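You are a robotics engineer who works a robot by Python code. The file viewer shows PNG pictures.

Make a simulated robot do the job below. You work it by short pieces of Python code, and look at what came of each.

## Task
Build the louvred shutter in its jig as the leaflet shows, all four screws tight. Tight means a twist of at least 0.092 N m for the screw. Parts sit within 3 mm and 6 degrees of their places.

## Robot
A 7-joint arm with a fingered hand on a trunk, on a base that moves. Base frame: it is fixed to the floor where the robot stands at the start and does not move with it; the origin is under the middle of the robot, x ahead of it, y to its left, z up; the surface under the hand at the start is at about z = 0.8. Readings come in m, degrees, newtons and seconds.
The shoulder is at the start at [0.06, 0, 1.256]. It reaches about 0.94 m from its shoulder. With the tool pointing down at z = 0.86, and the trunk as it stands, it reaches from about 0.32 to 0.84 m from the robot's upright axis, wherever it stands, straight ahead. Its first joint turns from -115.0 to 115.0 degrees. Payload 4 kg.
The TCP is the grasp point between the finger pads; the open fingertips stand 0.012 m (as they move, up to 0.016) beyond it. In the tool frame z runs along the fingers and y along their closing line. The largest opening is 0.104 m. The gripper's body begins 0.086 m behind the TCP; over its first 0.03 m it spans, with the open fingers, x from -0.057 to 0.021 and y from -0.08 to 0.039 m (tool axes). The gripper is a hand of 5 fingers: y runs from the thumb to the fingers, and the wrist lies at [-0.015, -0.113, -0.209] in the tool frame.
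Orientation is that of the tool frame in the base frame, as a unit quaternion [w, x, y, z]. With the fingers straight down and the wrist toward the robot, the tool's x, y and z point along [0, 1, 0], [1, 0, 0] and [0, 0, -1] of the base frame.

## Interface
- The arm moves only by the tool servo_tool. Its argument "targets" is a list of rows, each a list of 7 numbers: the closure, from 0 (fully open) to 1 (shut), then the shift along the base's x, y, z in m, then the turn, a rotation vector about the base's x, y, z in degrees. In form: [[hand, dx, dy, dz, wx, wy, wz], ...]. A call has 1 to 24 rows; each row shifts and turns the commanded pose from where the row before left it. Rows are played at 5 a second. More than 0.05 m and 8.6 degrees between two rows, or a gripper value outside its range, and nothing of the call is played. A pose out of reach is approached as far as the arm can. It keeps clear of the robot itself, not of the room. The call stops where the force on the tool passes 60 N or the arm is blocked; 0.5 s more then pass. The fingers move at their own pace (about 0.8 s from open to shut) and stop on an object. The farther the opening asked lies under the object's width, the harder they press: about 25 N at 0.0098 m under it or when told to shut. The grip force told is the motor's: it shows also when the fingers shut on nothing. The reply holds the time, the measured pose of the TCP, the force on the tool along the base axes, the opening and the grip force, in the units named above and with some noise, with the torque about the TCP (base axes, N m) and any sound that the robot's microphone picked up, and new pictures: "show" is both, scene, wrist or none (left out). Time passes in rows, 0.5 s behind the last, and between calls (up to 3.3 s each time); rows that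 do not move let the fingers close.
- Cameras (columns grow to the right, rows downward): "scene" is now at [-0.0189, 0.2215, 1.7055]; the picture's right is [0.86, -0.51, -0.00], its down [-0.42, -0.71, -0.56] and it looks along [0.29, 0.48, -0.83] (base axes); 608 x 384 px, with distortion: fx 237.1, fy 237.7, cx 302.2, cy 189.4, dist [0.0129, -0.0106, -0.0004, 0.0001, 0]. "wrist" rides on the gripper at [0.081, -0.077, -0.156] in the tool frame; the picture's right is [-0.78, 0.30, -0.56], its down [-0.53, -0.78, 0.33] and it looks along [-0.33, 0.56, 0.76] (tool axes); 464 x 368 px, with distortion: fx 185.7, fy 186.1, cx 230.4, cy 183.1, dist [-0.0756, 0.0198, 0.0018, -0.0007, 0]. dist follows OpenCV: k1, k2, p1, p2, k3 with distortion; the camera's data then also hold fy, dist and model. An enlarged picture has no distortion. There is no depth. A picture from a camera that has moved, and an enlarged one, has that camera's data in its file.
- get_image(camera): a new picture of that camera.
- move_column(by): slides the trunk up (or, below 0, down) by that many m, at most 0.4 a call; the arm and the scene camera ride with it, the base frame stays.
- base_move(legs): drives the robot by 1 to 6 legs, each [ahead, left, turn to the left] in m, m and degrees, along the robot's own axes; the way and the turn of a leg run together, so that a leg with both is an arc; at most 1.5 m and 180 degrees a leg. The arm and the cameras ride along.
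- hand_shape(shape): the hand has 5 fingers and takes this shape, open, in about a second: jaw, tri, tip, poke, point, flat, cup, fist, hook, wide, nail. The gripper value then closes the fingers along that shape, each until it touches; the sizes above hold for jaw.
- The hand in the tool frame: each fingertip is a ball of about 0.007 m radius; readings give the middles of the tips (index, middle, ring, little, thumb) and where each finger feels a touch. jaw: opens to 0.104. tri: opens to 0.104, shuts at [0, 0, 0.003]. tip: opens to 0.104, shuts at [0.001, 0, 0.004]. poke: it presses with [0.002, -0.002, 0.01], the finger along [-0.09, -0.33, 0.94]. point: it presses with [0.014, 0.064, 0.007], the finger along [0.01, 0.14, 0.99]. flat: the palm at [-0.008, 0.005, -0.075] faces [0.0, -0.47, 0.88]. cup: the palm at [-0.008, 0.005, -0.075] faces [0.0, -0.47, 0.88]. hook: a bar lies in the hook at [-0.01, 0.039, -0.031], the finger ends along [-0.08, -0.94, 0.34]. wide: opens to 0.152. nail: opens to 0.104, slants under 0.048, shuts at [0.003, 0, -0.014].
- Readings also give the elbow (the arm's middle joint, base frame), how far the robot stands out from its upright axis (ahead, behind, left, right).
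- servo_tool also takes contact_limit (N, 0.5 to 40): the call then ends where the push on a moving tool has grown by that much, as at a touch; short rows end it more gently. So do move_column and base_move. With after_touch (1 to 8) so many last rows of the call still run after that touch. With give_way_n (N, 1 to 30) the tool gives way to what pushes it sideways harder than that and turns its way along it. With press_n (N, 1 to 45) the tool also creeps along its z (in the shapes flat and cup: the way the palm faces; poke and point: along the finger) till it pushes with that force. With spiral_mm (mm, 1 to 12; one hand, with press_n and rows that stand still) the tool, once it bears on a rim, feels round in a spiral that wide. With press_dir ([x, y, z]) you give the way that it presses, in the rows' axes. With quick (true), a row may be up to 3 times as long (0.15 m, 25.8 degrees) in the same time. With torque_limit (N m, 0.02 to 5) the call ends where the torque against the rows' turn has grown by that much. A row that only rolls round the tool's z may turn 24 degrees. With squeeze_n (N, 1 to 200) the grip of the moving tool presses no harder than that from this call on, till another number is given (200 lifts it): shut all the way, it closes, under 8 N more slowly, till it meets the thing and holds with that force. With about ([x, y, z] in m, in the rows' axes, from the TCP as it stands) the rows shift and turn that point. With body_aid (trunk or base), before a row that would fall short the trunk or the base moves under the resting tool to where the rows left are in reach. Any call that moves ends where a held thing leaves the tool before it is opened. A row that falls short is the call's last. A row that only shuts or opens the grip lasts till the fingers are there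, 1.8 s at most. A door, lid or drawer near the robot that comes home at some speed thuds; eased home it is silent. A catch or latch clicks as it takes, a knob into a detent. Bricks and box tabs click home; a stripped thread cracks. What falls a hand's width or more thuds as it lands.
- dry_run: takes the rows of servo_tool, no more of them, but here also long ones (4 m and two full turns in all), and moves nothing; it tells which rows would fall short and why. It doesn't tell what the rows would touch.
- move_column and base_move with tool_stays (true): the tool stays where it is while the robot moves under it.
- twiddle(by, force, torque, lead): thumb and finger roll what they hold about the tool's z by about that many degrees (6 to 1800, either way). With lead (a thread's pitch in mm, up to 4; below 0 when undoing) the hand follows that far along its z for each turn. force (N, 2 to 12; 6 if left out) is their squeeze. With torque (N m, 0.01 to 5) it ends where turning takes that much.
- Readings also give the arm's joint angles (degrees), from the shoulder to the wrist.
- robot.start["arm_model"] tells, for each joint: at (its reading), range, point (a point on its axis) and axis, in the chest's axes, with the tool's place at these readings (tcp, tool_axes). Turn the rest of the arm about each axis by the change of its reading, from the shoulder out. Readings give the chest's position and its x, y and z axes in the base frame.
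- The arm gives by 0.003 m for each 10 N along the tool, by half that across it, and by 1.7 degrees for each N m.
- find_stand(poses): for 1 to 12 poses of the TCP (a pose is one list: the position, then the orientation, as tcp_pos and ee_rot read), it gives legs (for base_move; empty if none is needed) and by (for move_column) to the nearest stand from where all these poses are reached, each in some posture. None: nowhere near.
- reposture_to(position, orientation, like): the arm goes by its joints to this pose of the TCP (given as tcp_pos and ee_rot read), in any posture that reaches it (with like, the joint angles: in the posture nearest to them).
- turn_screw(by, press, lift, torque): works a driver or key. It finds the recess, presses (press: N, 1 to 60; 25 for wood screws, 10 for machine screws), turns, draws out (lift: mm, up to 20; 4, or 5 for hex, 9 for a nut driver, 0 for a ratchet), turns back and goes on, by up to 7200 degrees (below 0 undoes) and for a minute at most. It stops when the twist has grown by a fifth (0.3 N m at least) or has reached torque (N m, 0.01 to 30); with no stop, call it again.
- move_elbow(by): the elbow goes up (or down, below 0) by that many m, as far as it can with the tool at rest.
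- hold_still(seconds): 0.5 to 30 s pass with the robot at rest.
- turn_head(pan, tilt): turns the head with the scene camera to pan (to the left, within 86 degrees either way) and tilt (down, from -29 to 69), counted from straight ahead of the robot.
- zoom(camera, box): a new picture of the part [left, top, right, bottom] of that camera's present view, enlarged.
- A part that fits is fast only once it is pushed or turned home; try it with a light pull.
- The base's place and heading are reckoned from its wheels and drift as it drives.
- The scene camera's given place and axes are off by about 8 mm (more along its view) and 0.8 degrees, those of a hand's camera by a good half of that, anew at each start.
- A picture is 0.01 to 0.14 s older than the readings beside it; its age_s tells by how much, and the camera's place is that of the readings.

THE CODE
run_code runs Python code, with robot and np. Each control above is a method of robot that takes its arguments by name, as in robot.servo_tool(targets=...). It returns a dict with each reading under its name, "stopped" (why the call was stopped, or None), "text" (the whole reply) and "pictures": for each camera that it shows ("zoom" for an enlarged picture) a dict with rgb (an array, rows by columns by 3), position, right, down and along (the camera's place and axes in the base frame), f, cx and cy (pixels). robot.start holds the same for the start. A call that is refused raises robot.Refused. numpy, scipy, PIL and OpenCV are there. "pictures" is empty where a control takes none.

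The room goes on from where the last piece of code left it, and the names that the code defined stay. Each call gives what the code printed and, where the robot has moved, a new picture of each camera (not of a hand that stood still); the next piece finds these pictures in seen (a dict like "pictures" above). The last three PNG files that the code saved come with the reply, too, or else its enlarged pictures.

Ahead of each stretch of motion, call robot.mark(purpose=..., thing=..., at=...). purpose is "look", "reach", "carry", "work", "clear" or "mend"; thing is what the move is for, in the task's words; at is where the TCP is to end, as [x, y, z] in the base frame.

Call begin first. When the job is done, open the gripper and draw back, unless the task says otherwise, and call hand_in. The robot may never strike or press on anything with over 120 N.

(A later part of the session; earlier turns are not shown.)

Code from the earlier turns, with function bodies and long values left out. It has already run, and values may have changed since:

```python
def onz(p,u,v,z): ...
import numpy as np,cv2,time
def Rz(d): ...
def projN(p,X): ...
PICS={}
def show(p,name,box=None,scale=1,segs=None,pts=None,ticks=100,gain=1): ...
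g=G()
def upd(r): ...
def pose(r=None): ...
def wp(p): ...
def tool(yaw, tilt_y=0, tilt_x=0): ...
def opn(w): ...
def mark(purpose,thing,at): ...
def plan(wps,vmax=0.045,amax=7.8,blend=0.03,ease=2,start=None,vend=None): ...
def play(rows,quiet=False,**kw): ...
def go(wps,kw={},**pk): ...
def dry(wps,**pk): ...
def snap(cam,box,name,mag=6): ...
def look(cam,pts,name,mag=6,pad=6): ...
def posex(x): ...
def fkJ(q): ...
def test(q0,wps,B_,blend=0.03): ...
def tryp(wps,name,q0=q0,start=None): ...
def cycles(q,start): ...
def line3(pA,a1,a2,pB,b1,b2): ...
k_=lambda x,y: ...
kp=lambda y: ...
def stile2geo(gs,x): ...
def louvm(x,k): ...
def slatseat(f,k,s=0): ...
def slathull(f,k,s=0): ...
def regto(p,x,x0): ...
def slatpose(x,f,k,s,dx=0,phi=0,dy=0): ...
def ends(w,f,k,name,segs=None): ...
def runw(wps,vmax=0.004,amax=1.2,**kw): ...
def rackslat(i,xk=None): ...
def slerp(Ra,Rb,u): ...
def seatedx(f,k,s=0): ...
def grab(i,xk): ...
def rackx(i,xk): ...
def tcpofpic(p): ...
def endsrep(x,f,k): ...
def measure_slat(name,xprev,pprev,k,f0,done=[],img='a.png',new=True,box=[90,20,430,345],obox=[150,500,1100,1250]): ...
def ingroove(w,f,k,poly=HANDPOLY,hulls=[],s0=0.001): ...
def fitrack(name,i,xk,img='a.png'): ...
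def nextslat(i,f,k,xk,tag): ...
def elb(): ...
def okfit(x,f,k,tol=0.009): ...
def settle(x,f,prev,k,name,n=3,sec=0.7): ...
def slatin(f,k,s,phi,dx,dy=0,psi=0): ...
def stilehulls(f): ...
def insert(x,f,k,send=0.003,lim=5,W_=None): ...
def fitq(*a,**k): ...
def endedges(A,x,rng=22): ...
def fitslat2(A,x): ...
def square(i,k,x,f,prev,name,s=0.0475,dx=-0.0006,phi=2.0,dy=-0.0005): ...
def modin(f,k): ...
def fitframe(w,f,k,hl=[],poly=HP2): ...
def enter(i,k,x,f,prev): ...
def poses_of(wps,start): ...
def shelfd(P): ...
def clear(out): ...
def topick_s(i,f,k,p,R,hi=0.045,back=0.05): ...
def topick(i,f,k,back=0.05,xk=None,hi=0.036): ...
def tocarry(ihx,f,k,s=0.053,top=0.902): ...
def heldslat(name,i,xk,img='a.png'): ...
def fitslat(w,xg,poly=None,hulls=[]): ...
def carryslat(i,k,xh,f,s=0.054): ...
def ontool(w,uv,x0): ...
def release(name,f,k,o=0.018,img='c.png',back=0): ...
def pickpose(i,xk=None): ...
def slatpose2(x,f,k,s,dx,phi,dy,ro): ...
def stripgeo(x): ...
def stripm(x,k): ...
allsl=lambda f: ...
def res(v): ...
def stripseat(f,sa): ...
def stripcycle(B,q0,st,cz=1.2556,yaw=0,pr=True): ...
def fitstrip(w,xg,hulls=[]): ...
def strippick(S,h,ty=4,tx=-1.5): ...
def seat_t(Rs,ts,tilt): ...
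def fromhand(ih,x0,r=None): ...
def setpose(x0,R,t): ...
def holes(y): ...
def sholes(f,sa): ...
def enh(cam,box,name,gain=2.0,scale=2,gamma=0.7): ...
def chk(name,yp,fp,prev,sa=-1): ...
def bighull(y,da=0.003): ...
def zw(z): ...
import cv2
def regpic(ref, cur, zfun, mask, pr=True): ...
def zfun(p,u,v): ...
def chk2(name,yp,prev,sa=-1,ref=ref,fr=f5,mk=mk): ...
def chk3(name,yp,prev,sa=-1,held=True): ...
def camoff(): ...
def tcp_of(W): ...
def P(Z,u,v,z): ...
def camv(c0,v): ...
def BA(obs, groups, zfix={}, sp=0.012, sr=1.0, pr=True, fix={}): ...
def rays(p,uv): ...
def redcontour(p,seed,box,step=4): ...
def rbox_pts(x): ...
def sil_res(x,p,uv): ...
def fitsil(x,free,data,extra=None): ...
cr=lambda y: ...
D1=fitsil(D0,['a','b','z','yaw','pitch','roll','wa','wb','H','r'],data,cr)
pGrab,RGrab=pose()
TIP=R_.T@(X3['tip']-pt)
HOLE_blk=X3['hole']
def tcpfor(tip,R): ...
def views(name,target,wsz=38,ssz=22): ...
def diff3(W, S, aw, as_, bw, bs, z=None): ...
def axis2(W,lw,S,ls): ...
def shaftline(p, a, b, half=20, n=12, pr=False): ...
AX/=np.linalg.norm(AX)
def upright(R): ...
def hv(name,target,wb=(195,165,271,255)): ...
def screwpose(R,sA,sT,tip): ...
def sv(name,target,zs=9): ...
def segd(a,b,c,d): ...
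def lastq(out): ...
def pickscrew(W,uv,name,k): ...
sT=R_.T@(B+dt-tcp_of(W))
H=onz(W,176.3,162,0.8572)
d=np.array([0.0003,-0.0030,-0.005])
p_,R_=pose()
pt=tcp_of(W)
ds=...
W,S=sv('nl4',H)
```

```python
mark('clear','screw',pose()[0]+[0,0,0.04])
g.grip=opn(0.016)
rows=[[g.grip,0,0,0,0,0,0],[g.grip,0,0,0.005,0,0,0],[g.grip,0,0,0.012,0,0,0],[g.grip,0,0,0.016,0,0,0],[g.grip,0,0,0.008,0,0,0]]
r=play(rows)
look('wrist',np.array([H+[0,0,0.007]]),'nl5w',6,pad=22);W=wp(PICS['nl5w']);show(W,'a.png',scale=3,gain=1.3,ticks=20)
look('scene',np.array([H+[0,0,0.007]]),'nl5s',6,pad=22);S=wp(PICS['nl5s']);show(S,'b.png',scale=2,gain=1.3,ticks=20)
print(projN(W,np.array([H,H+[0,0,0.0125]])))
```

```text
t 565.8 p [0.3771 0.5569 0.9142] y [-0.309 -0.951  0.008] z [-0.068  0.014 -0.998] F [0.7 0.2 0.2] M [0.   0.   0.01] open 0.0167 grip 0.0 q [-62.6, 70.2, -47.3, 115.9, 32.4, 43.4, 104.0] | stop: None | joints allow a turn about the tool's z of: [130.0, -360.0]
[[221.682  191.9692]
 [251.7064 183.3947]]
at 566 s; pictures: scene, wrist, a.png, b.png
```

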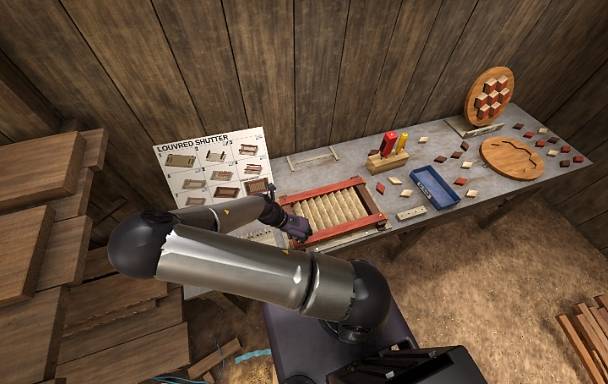

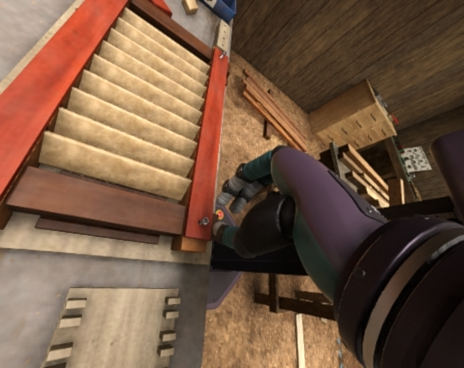

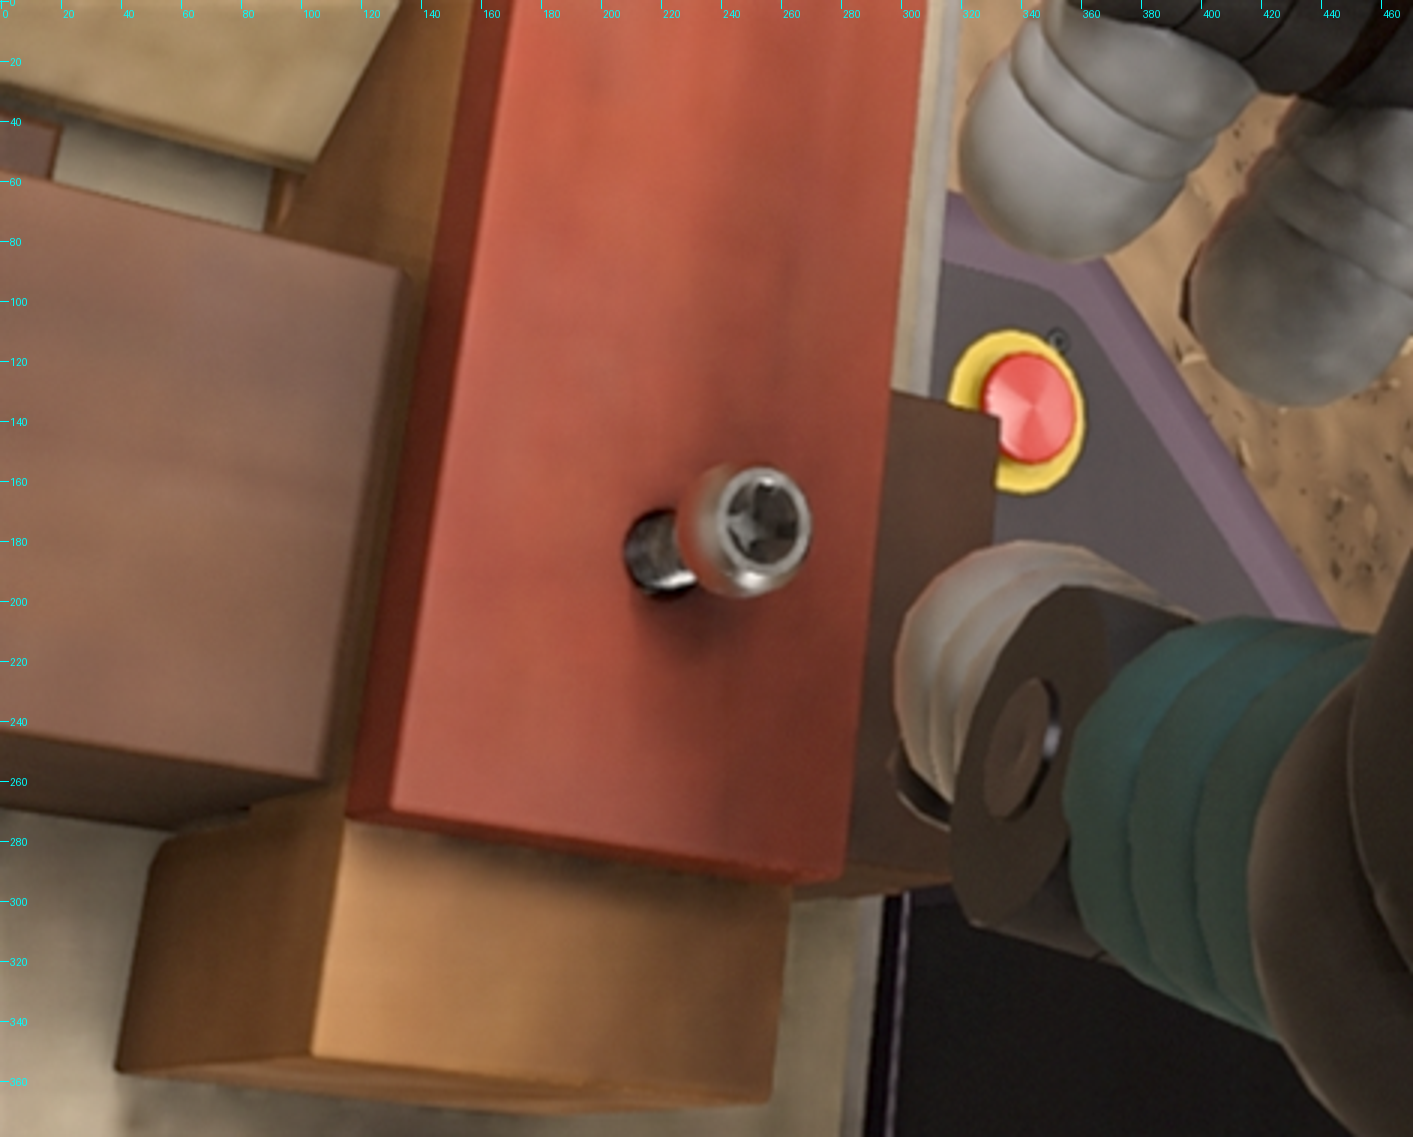

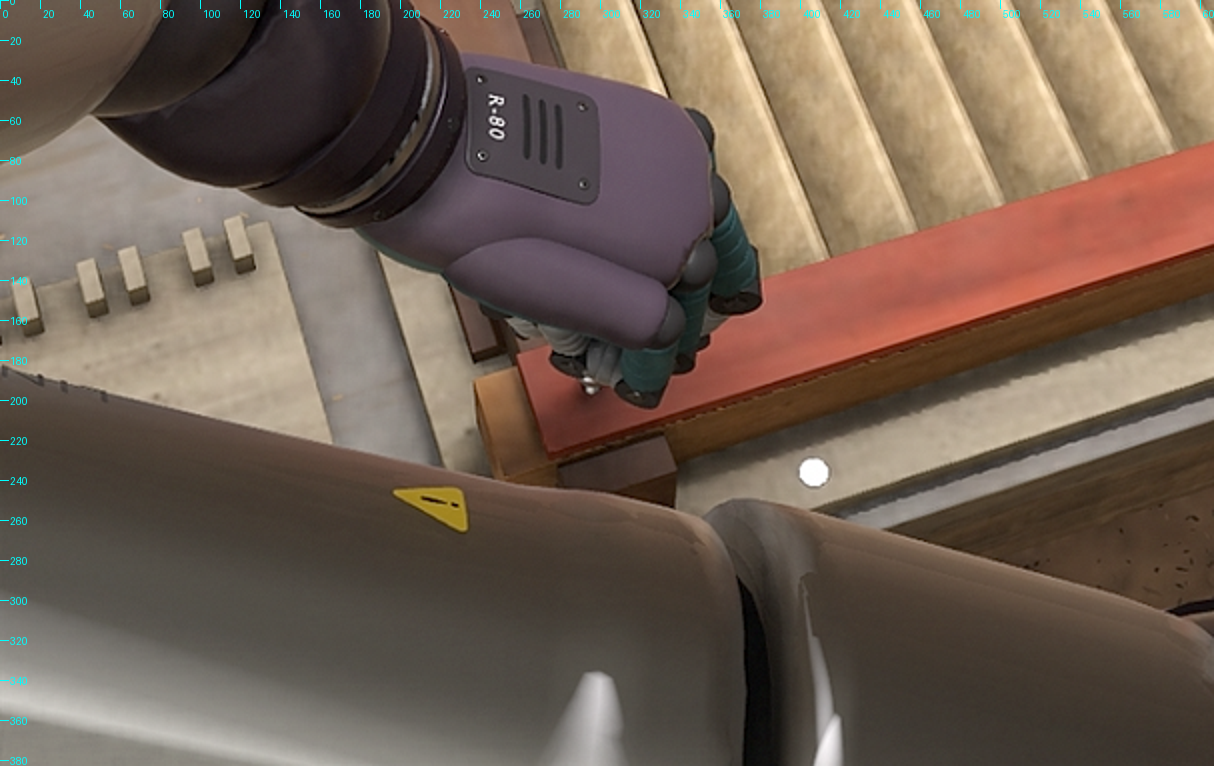

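```python
look('scene',np.array([[0.64,0.046,1.03],[0.64,0.046,0.86]]),'d2s',6,pad=10);S=wp(PICS['d2s']);show(S,'a.png',scale=2,gain=1.2,ticks=20)
print(D1,HOLE_blk,pGrab,RGrab,TIP,AX)
print(list(PICS.keys())[-90:])
```

```text
{'a': np.float64(0.6389533582293898), 'b': np.float64(0.04565771013579922), 'z': np.float64(1.0313618084188316), 'yaw': np.float64(2.707625616323554), 'pitch': np.float64(-0.21645494137400914), 'roll': np.float64(-0.20663083284005657), 'wa': np.float64(0.04100846379768812), 'wb': np.float64(0.041441872777687), 'H': np.float64(0.10867357571360518), 'r': np.float64(0.006148349741881271)} [0.6403 0.0461 0.8751] [0.646  0.0462 0.9814] [[ 0.999   0.0455  0.0028]
 [ 0.0455 -0.9989 -0.0067]
 [ 0.0025  0.0068 -1.    ]] [-0.0054 -0.0001  0.172 ] [0.006 0.005 1.   ]
['k3w', 'k3s', 'k4w', 'k4s', 'k5w', 'k5s', 'k6w', 'k6s', 'k7w', 'k7s', 'k8w', 'k8s', 'k9w', 'k9s', 'k10w', 'k10s', 'k11w', 'k11s', 'k12w', 'k12s', 'k13w', 'k13s', 'm1', 'm2', 'm3', 'm4w', 'm4s', 'm5w', 'm5s', 'm6w', 'm6s', 'm7w', 'm7s', 'n1w', 'n1s', 'n2w', 'n2s', 'n3w', 'n3s', 'n4w', 'n4s', 'n5w', 'n5s', 'n6w', 'n6s', 'p1w', 'p1s', 'p2w', 'p2s', 'p3w', 'p3s', 'p4w', 'p4s', 'p5w', 'p5s', 'p6w', 'p6s', 'p7w', 'p7s', 'p8w', 'p8s', 'q1w', 'q1s', 'q3w', 'q3s', 'q4w', 'q4s', 'q5w', 'q5s', 'q6w', 'q6s', 'q7w', 'q7s', 'q8w', 'q8s', 'r1w', 'r1s', 'r3w', 'r3s', 'nl1w', 'nl1s', 'nl2w', 'nl2s', 'nl3w', 'nl3s', 'nl4w', 'nl4s', 'nl5w', 'nl5s', 'd2s']
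at 566 s; pictures: a.png
```

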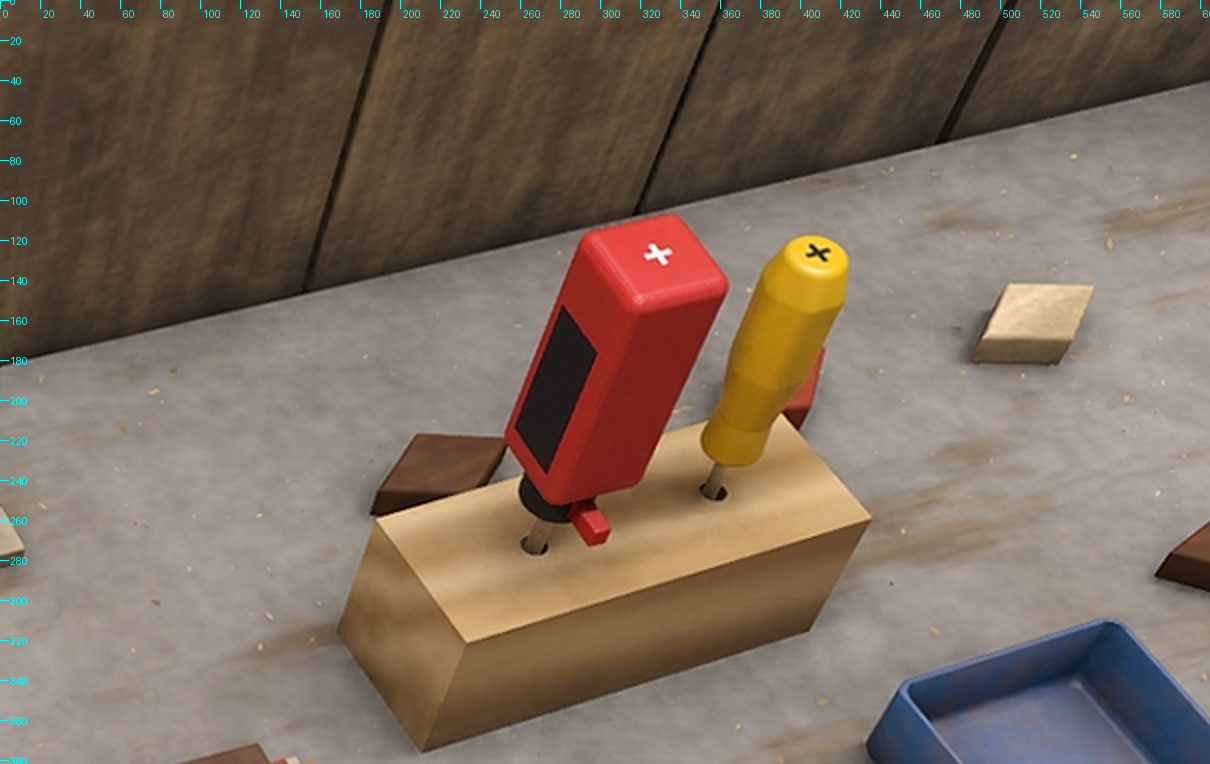

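```python
uv=redcontour(S,(325,190),[240,95,375,252],step=3)
# keep only the outer outline
ok=~((uv[:,0]>255)&(uv[:,0]<302)&(uv[:,1]>150)&(uv[:,1]<240)&(uv[:,0]>250+(222-uv[:,1])*0.38+4))
ok&=~((uv[:,1]>244)&(uv[:,0]>282)&(uv[:,0]<306))
x=dict(D1)
D2=fitsil(x,['a','b','yaw','pitch','roll'],[(S,uv[ok])])
D3=fitsil(x,['a','b','yaw'],[(S,uv[ok])])
print(onz(S,328.5,127,1.0314),onz(S,267.3,273,0.875))
for k in PICS:
    if k[0] in 'de': print(k,end=' ')
# top edge directions
A=[onz(S,*q,1.029) for q in [(296,117),(337,108),(361,139),(318,151)]];print(np.round(A,4))
for i in range(4): d=A[(i+1)%4]-A[i];print(np.degrees(np.arctan2(d[1],d[0])))
```

```text
med 0.54 {'a': 0.6245, 'b': 0.0631, 'yaw': -4.5975, 'pitch': -2.8909, 'roll': -1.6305}
med 0.45 {'a': 0.6258, 'b': 0.0623, 'yaw': 10.0029}
[0.625  0.0624 1.0314] [0.6304 0.0587 0.875 ]
d2s [[0.6436 0.0762 1.029 ]
 [0.642  0.044  1.029 ]
 [0.6089 0.0456 1.029 ]
 [0.6086 0.0801 1.029 ]]
-92.980290227154
177.14832820470386
90.48496412700365
-6.454025038441967
at 566 s; pictures: none, as the robot has not moved
```

```python
RG2=tool(-90,0,0)
pPre=np.array([0.641,0.046,1.065])
mark('reach','electric driver',[0.641,0.046,0.9814])
r=robot.hand_shape(shape='jaw');upd(r);g.grip=0
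p_,R_=pose()
wps=[(np.array([0.42,0.48,1.0]),slerp(R_,RG2,0.25),opn(0.09)),(np.array([0.60,0.14,1.10]),RG2,opn(0.062)),(pPre,RG2,opn(0.062))]
rows=plan(wps);print(np.round(rows,3)[:,0]);dry(wps)
```

```text
[0.016 0.049 0.099 0.143 0.173 0.204 0.234 0.265 0.295 0.325 0.356 0.386 0.404 0.404 0.404 0.404]
16 every row is in reach
fingertips at the last pose, as now bent (base frame): [[0.592, 0.26, 1.061], [0.577, 0.252, 1.06], [0.562, 0.247, 1.063], [0.545, 0.244, 1.081], [0.537, 0.364, 1.063]]
at 567 s; pictures: scene, wrist
```

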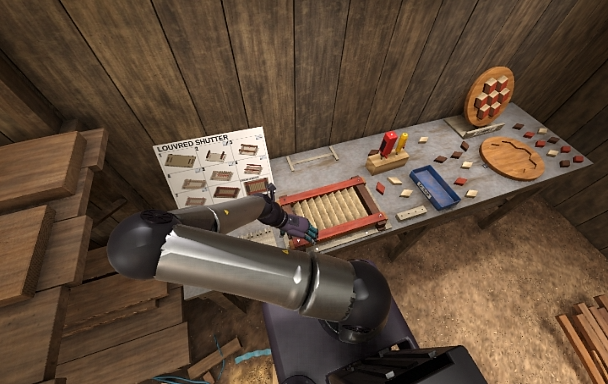

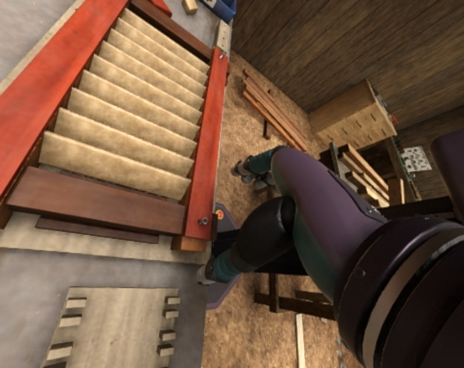

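```python
r=go(wps)
look('wrist',np.array([[0.64,0.046,1.04],[0.64,0.046,0.87]]),'d3w',3,pad=40);W=wp(PICS['d3w']);show(W,'a.png',scale=2,gain=1.2,ticks=20)
look('scene',np.array([[0.64,0.046,1.06],[0.64,0.046,0.9]]),'d3s',6,pad=10);S=wp(PICS['d3s']);show(S,'b.png',scale=2,gain=1.2,ticks=20)
print(g.last['fingertips'])
```

```text
t 573.4 p [0.6402 0.0444 1.0652] y [ 0. -1.  0.] z [-0.008 -0.    -1.   ] F [ 0.3 -0.1 -0.4] M [ 0.01 -0.    0.03] open 0.063 grip 0.1 q [21.1, 75.0, -47.9, 39.3, 17.2, 52.1, 53.3] | stop: None | joints allow a turn about the tool's z of: [20.0, -100.0]
[[0.0062, 0.0383, 0.0049], [-0.0111, 0.0386, 0.0029], [-0.0271, 0.0392, 0.0004], [-0.0413, 0.0357, -0.0114], [-0.0006, -0.0393, 0.0027]]
at 573 s; pictures: scene, wrist, a.png, b.png
```

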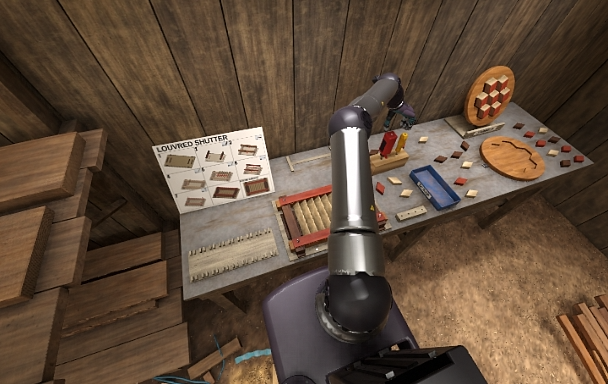

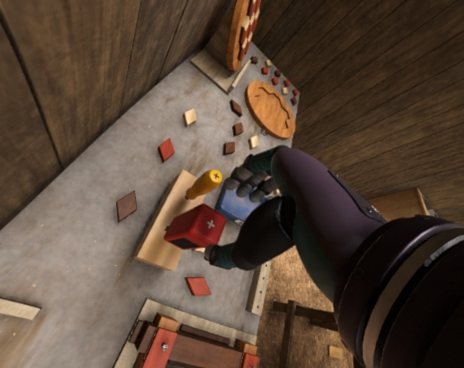

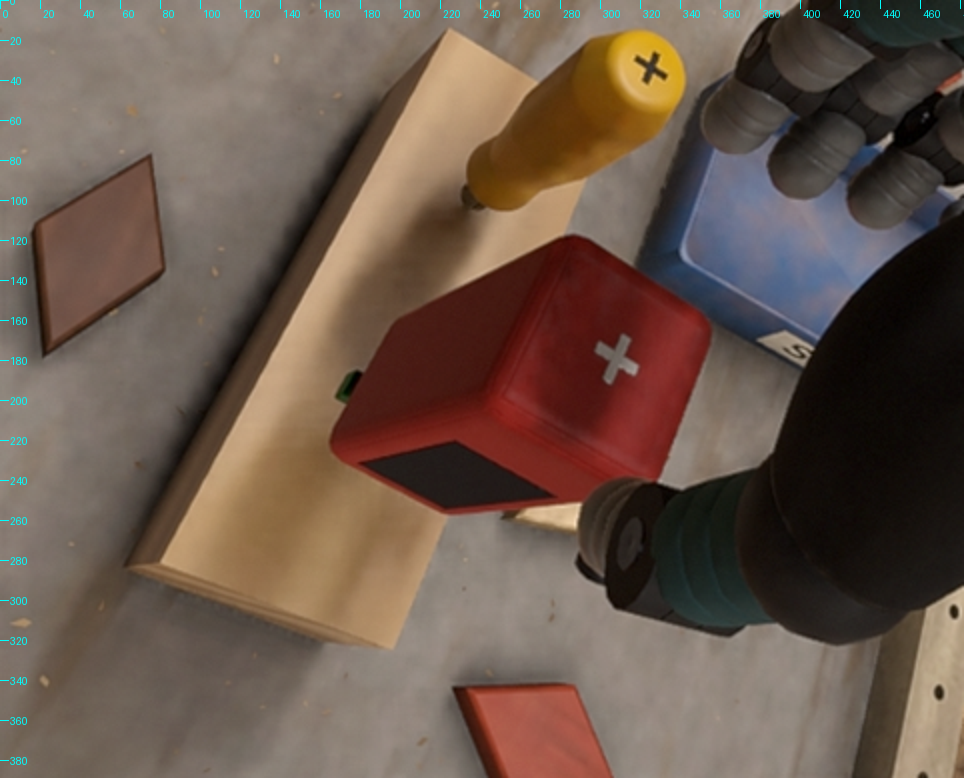

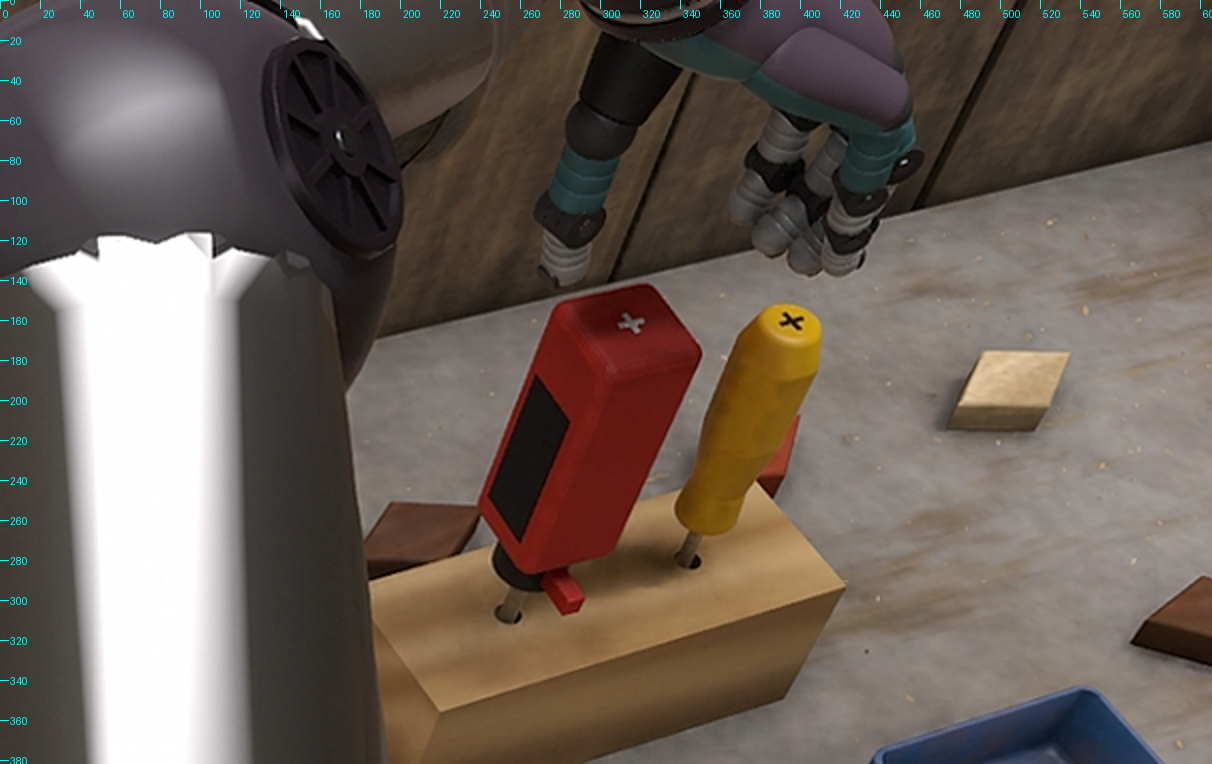

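```python
uv=redcontour(W,(260,170),[160,110,360,262],step=3)
ok=~((uv[:,1]>217)&(uv[:,0]>176)&(uv[:,0]<335))
im=W['rgb'].copy()
x=dict(D1)
man=np.array([(186,241),(200,248),(214,254),(240,255),(260,253.5),(280,251.5)],float)
U=np.vstack([uv[ok],man])
D2=fitsil(x,['a','b','yaw','pitch','roll'],[(W,U)])
D3=fitsil(x,['a','b','yaw'],[(W,U)])
print(onz(W,308.3,179,1.0314),tcp_of(W))
print(onz(W,325,33.5,1.001))
for u,v in U: cv2.circle(im,(int(round(u)),int(round(v))),1,(0,255,0),-1)
from PIL import Image
Image.fromarray(im).resize((im.shape[1]*2,im.shape[0]*2)).save('a.png')
```

```text
med 0.23 {'a': 0.6369, 'b': 0.049, 'yaw': -1.3027, 'pitch': -0.4284, 'roll': -0.84}
med 0.35 {'a': 0.6371, 'b': 0.0488, 'yaw': -1.2336}
[0.6366 0.0488 1.0314] [0.6389 0.0456 1.0656]
[ 0.6449 -0.0356  1.001 ]
at 573 s; pictures: a.png
```

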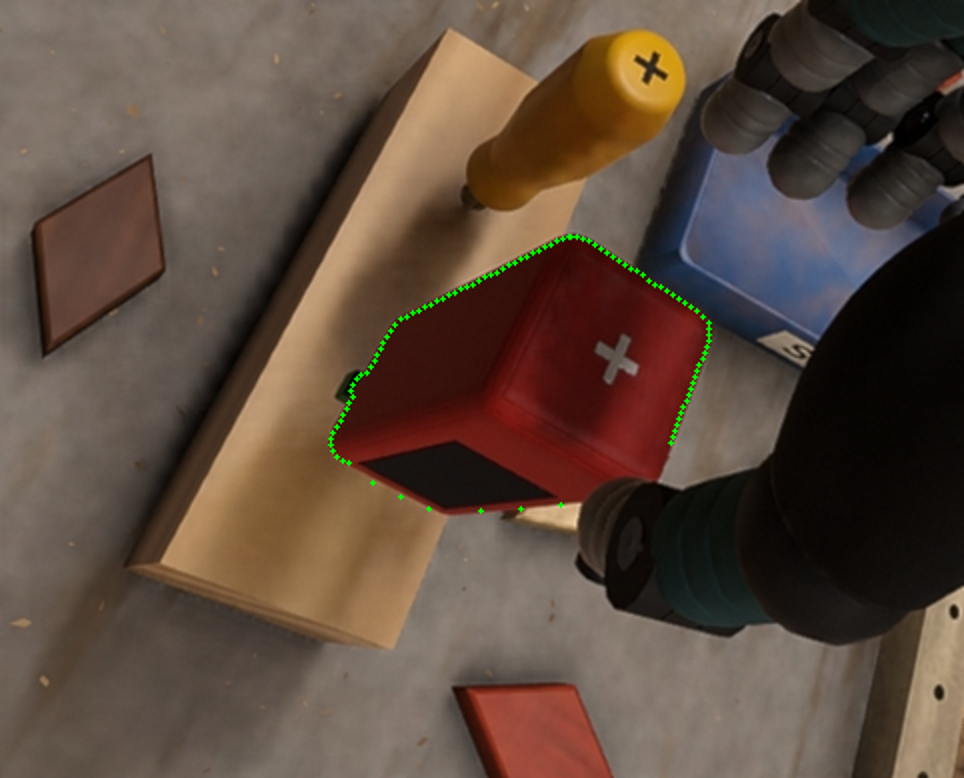

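```python
Rd,td=posex(D2);print(Rd,td)
c=td+Rd@np.array([0,0,-0.05]);print(c)
Rhalf=slerp(Rz(D2['yaw']),Rd,0.6)
RG2=Rhalf@tool(-90,0,0);pG2=c+[0.0012,0,0];pG2[2]=0.9814;print(pG2,RG2)
r=go([(pG2+[0,0,0.055],RG2),(pG2,RG2)],vmax=0.025,blend=0.01)
look('wrist',np.array([[0.64,0.046,1.03],[0.64,0.046,0.87]]),'d4w',3,pad=30);W=wp(PICS['d4w']);show(W,'a.png',scale=2,gain=1.4,ticks=20)
look('scene',np.array([[0.64,0.046,1.06],[0.64,0.046,0.9]]),'d4s',6,pad=10);S=wp(PICS['d4s']);show(S,'b.png',scale=2,gain=1.3,ticks=20)
print(tcp_of(W))
```

```text
[[ 0.9997  0.0228 -0.0071]
 [-0.0227  0.9996  0.0148]
 [ 0.0075 -0.0147  0.9999]] [0.6369 0.049  1.0314]
[0.6373 0.0483 0.9814]
[0.6385 0.0483 0.9814] [[ 0.9997 -0.0228  0.0043]
 [-0.0227 -0.9997 -0.0089]
 [ 0.0045  0.0088 -1.    ]]
t 575.1 p [0.638  0.051  0.9787] y [-0.024 -1.     0.005] z [ 0.005 -0.005 -1.   ] F [ 1.7 -0.1 -0.1] M [-0.    0.02 -0.01] open 0.063 grip 0.0 q [20.5, 82.3, -47.5, 40.1, 17.4, 45.6, 59.2] | stop: None | joints allow a turn about the tool's z of: [20.0, -100.0]
[0.6371 0.05   0.9785]
at 575 s; pictures: scene, wrist, a.png, b.png
```

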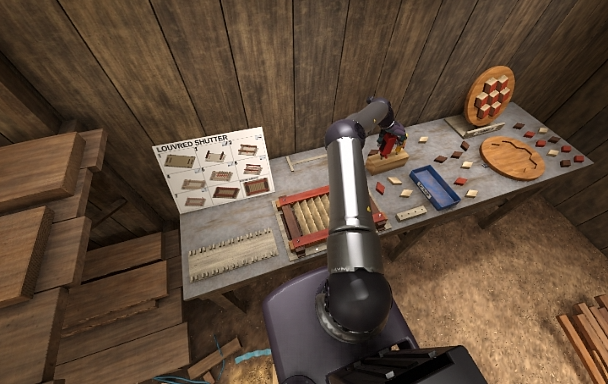

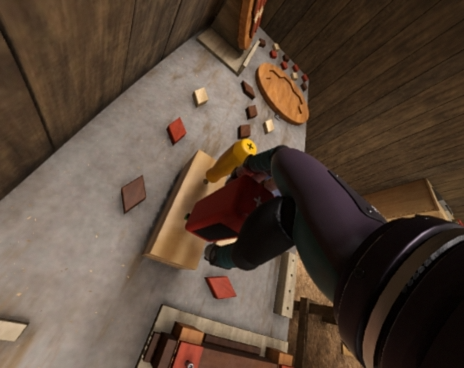

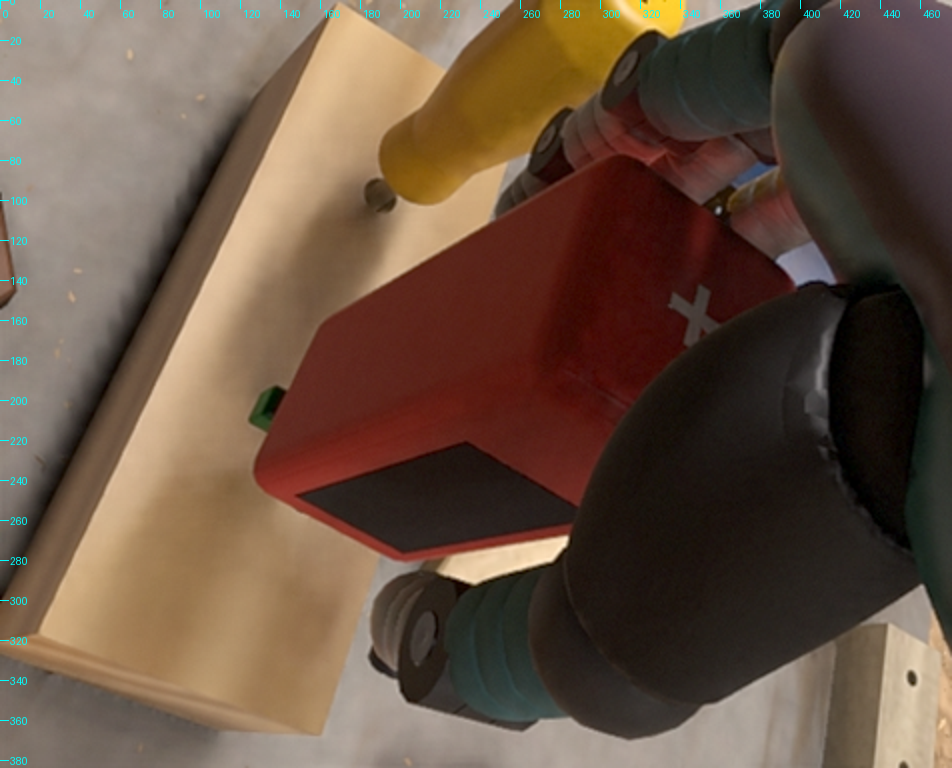

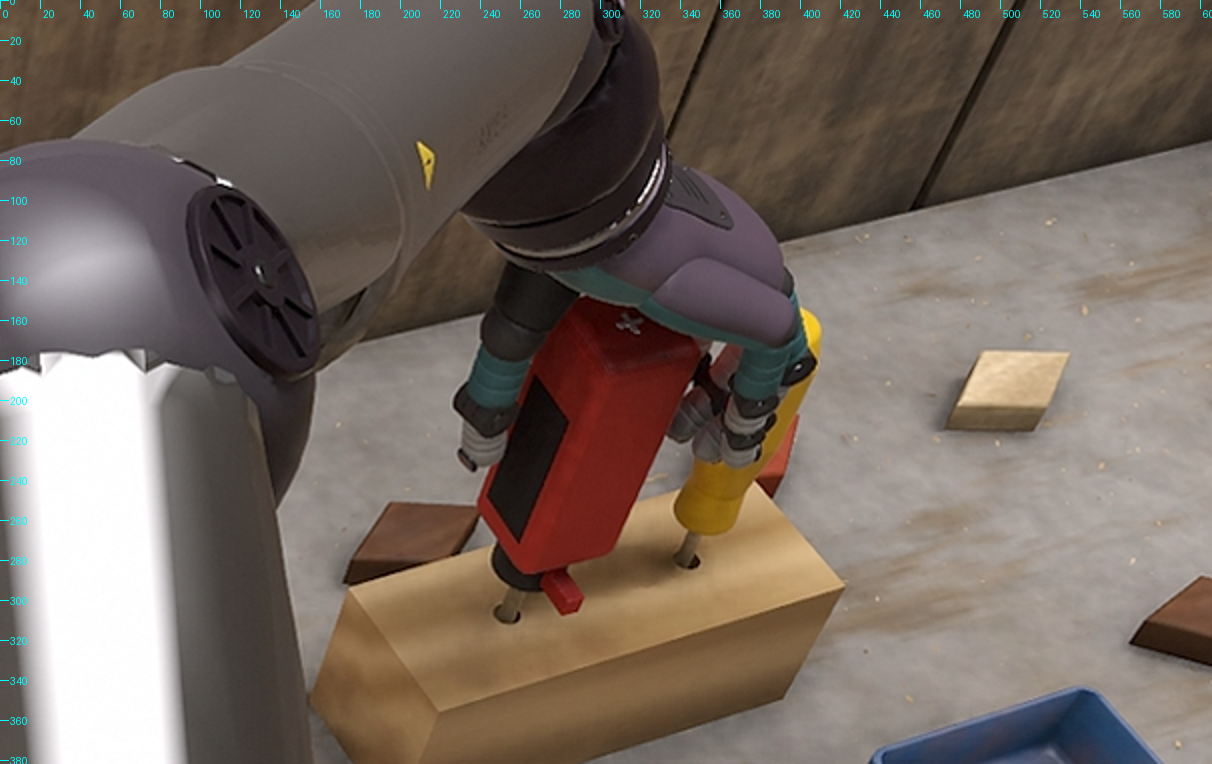

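```python
uv=redcontour(W,(240,170),[120,70,400,290],step=3)
ok=((uv[:,0]<290)&(uv[:,1]<238)&~((uv[:,0]>145)&(uv[:,1]>215))&~((uv[:,1]>190)&(uv[:,1]<218)))
man=np.array([(140,250.5),(160,261.5),(180,272),(196,279),(220,278),(245,273),(270,268.7)],float)
U=np.vstack([uv[ok],man])
x=dict(D2)
D4=fitsil(x,['a','b','yaw','pitch','roll'],[(W,U)])
D5=fitsil(x,['a','b'],[(W,U)])
print(onz(W,348,157,1.0314),tcp_of(W))
for D_ in (D4,D5):
    Rd,td=posex(D_);c=td+Rd@np.array([0,0,-0.052]);print(pose()[1].T@(c-tcp_of(W)))
```

```text
med 0.29 {'a': 0.6375, 'b': 0.0483, 'yaw': -1.3428, 'pitch': -0.6213, 'roll': -0.184}
med 0.35 {'a': 0.6379, 'b': 0.0492}
[0.6392 0.0501 1.0314] [0.6371 0.05   0.9785]
[ 0.0009  0.0018 -0.0008]
[ 0.0011  0.0015 -0.0008]
at 575 s; pictures: none, as the robot has not moved
```

```python
d=g.Rw.T@np.array([0.0022,-0.0018,0.0005])
g.grip=1
r=play([[opn(0.052),*d,0,0,0],[1,0,0,0,0,0,0]],squeeze_n=200)
print(g.last['fingertips'])
pGrab2=pose()[0].copy();RGrab2=pose()[1].copy();print(pGrab2)
```

```text
t 577.1 p [0.6412 0.0478 0.9798] y [-0.022 -1.     0.007] z [ 0.004 -0.007 -1.   ] F [-0.9 -0.9  0.2] M [-0.01 -0.   -0.01] open 0.0362 grip 20.3 q [20.9, 82.8, -47.6, 38.7, 17.3, 46.3, 59.5] | stop: None | touch: [[0.0057, 0.021, 0.0038], [-0.0116, 0.0213, 0.0036], [-0.024, 0.0195, 0.0002], -, [0.0004, -0.0207, 0.0028]] ; joints allow a turn about the tool's z of: [20.0, -100.0]
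[[0.0067, 0.0251, 0.004], [-0.0108, 0.0259, 0.0037], [-0.0283, 0.0219, -0.0004], [-0.0428, 0.0397, -0.013], [0.001, -0.0259, 0.0029]]
[0.6412 0.0478 0.9798]
at 577 s; pictures: scene, wrist
```

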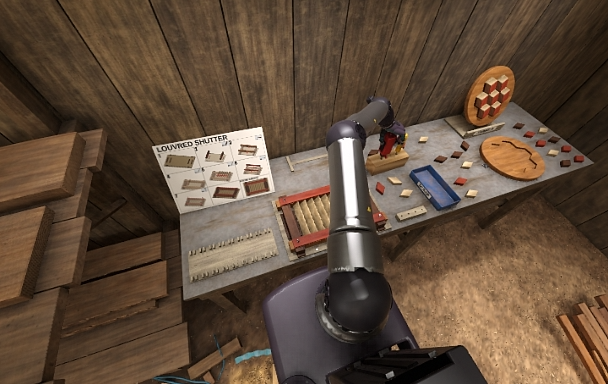

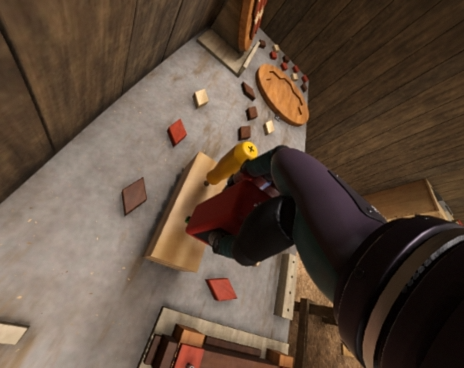

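```python
mark('carry','electric driver',[0.5658,0.2033,1.05])
r=play([[1,0,0,z,0,0,0] for z in (0.008,0.018,0.026,0.022,0.013)])
W,S=views('d5',HOLE_blk)
show(W,'a.png',box=[160,120,340,270],scale=6,gain=1.4,ticks=10);show(S,'b.png',box=[255,135,345,235],scale=10,gain=1.2,ticks=10)
print(tcp_of(W))
```

```text
t 578.7 p [0.6412 0.0471 1.0669] y [-0.024 -1.     0.005] z [ 0.005 -0.005 -1.   ] F [-0.7 -0.1 -3.9] M [ 0.01 -0.03  0.01] open 0.0349 grip 24.9 q [20.2, 74.9, -49.6, 40.1, 18.7, 52.2, 54.6] | stop: None | touch: [[0.007, 0.021, 0.005], [-0.0095, 0.0213, 0.0042], [-0.0235, 0.0178, 0.0004], -, [0.0011, -0.0212, 0.0027]] ; joints allow a turn about the tool's z of: [20.0, -100.0]
[0.6402 0.0477 1.0668]
at 579 s; pictures: scene, wrist, a.png, b.png
```

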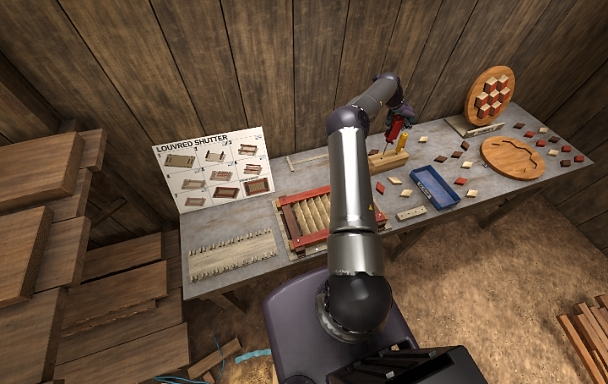

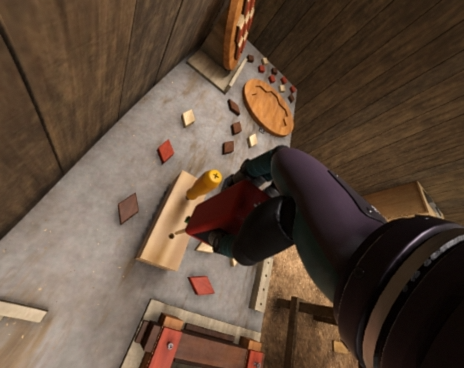

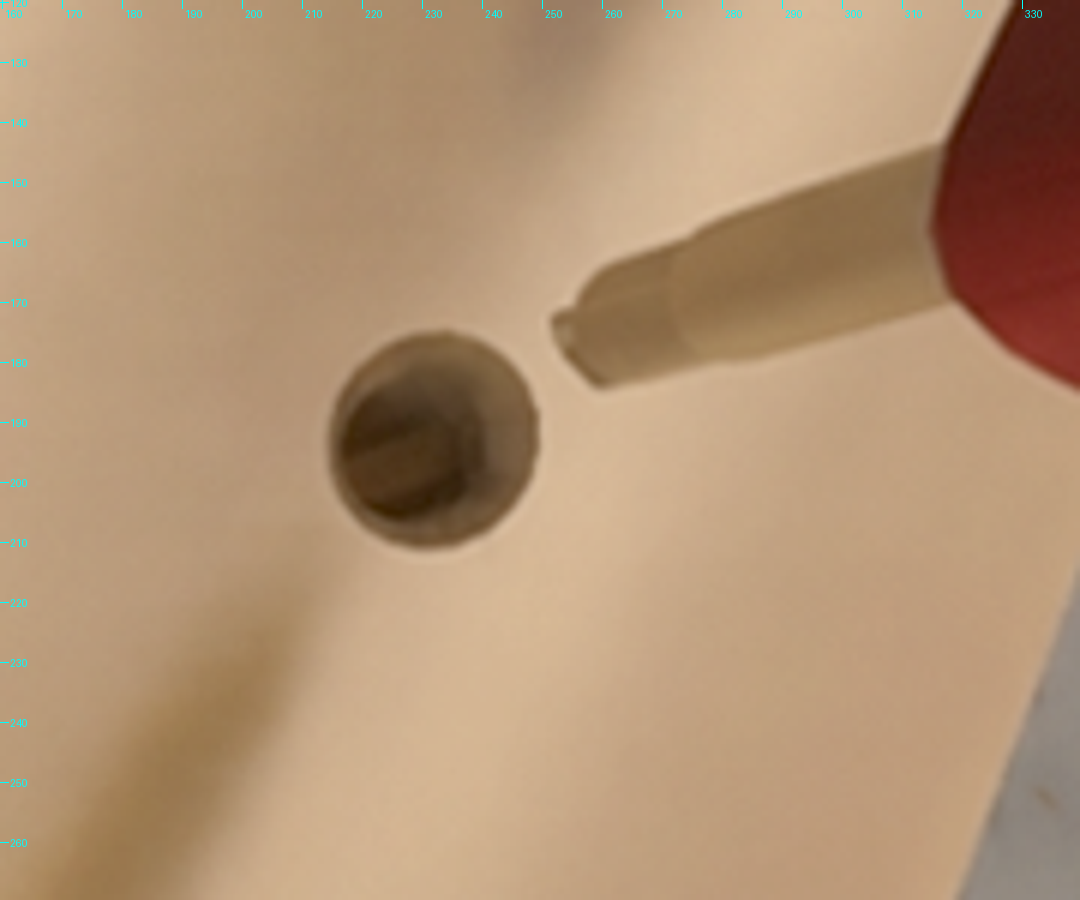

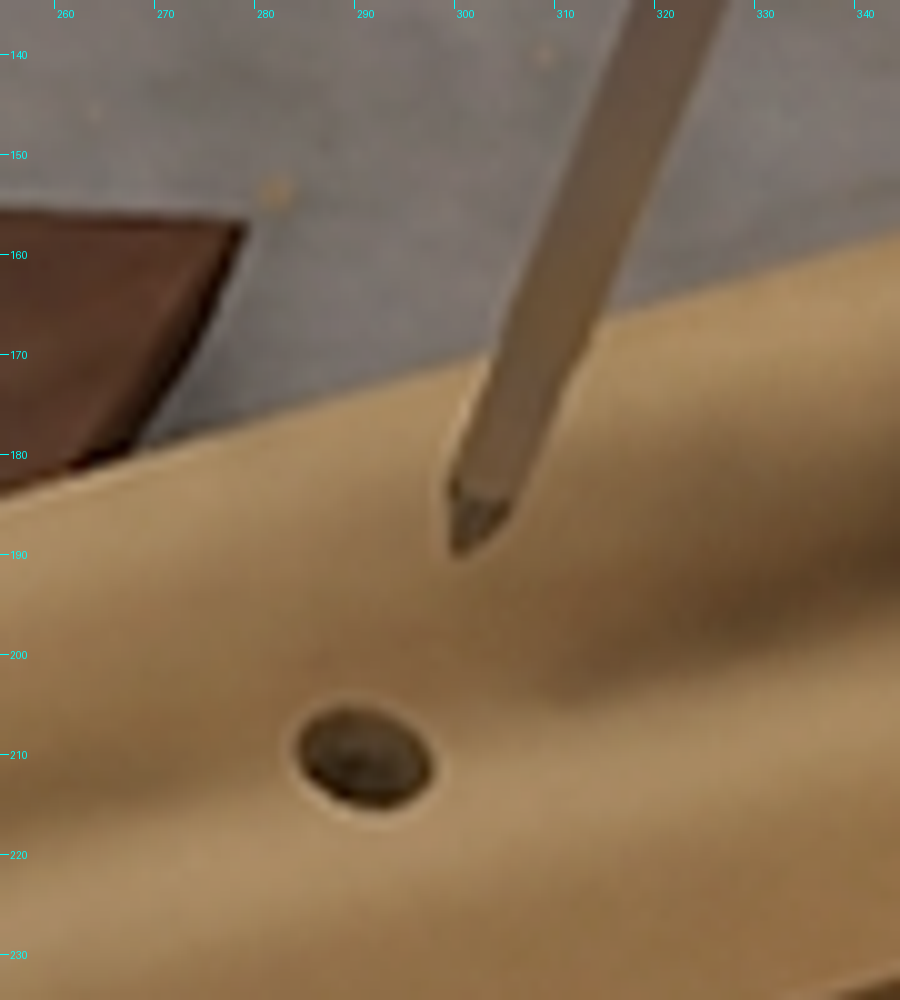

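```python
p_,R_=pose()
B,dt=diff3(W,S,(254.5,175.7),(300.4,190.3),(232,192.8),(291.1,210.3),0.8751)
TIPn=R_.T@(B+dt-tcp_of(W));print(TIPn);HOLE2=B.copy()
snap('wrist',[150,140,310,270],'d5wb',3);Wb=wp(PICS['d5wb']);show(Wb,'a.png',scale=2,gain=1.4,ticks=20);show(S,'b.png',scale=2,gain=1.2,ticks=20)
```

```text
target [0.6394 0.0464 0.8751] d mm [ 1.  -2.2 20.9] res [ 0. -0. -0.  0.]
[-0.0006  0.0026  0.1708]
at 579 s; pictures: a.png, b.png
```

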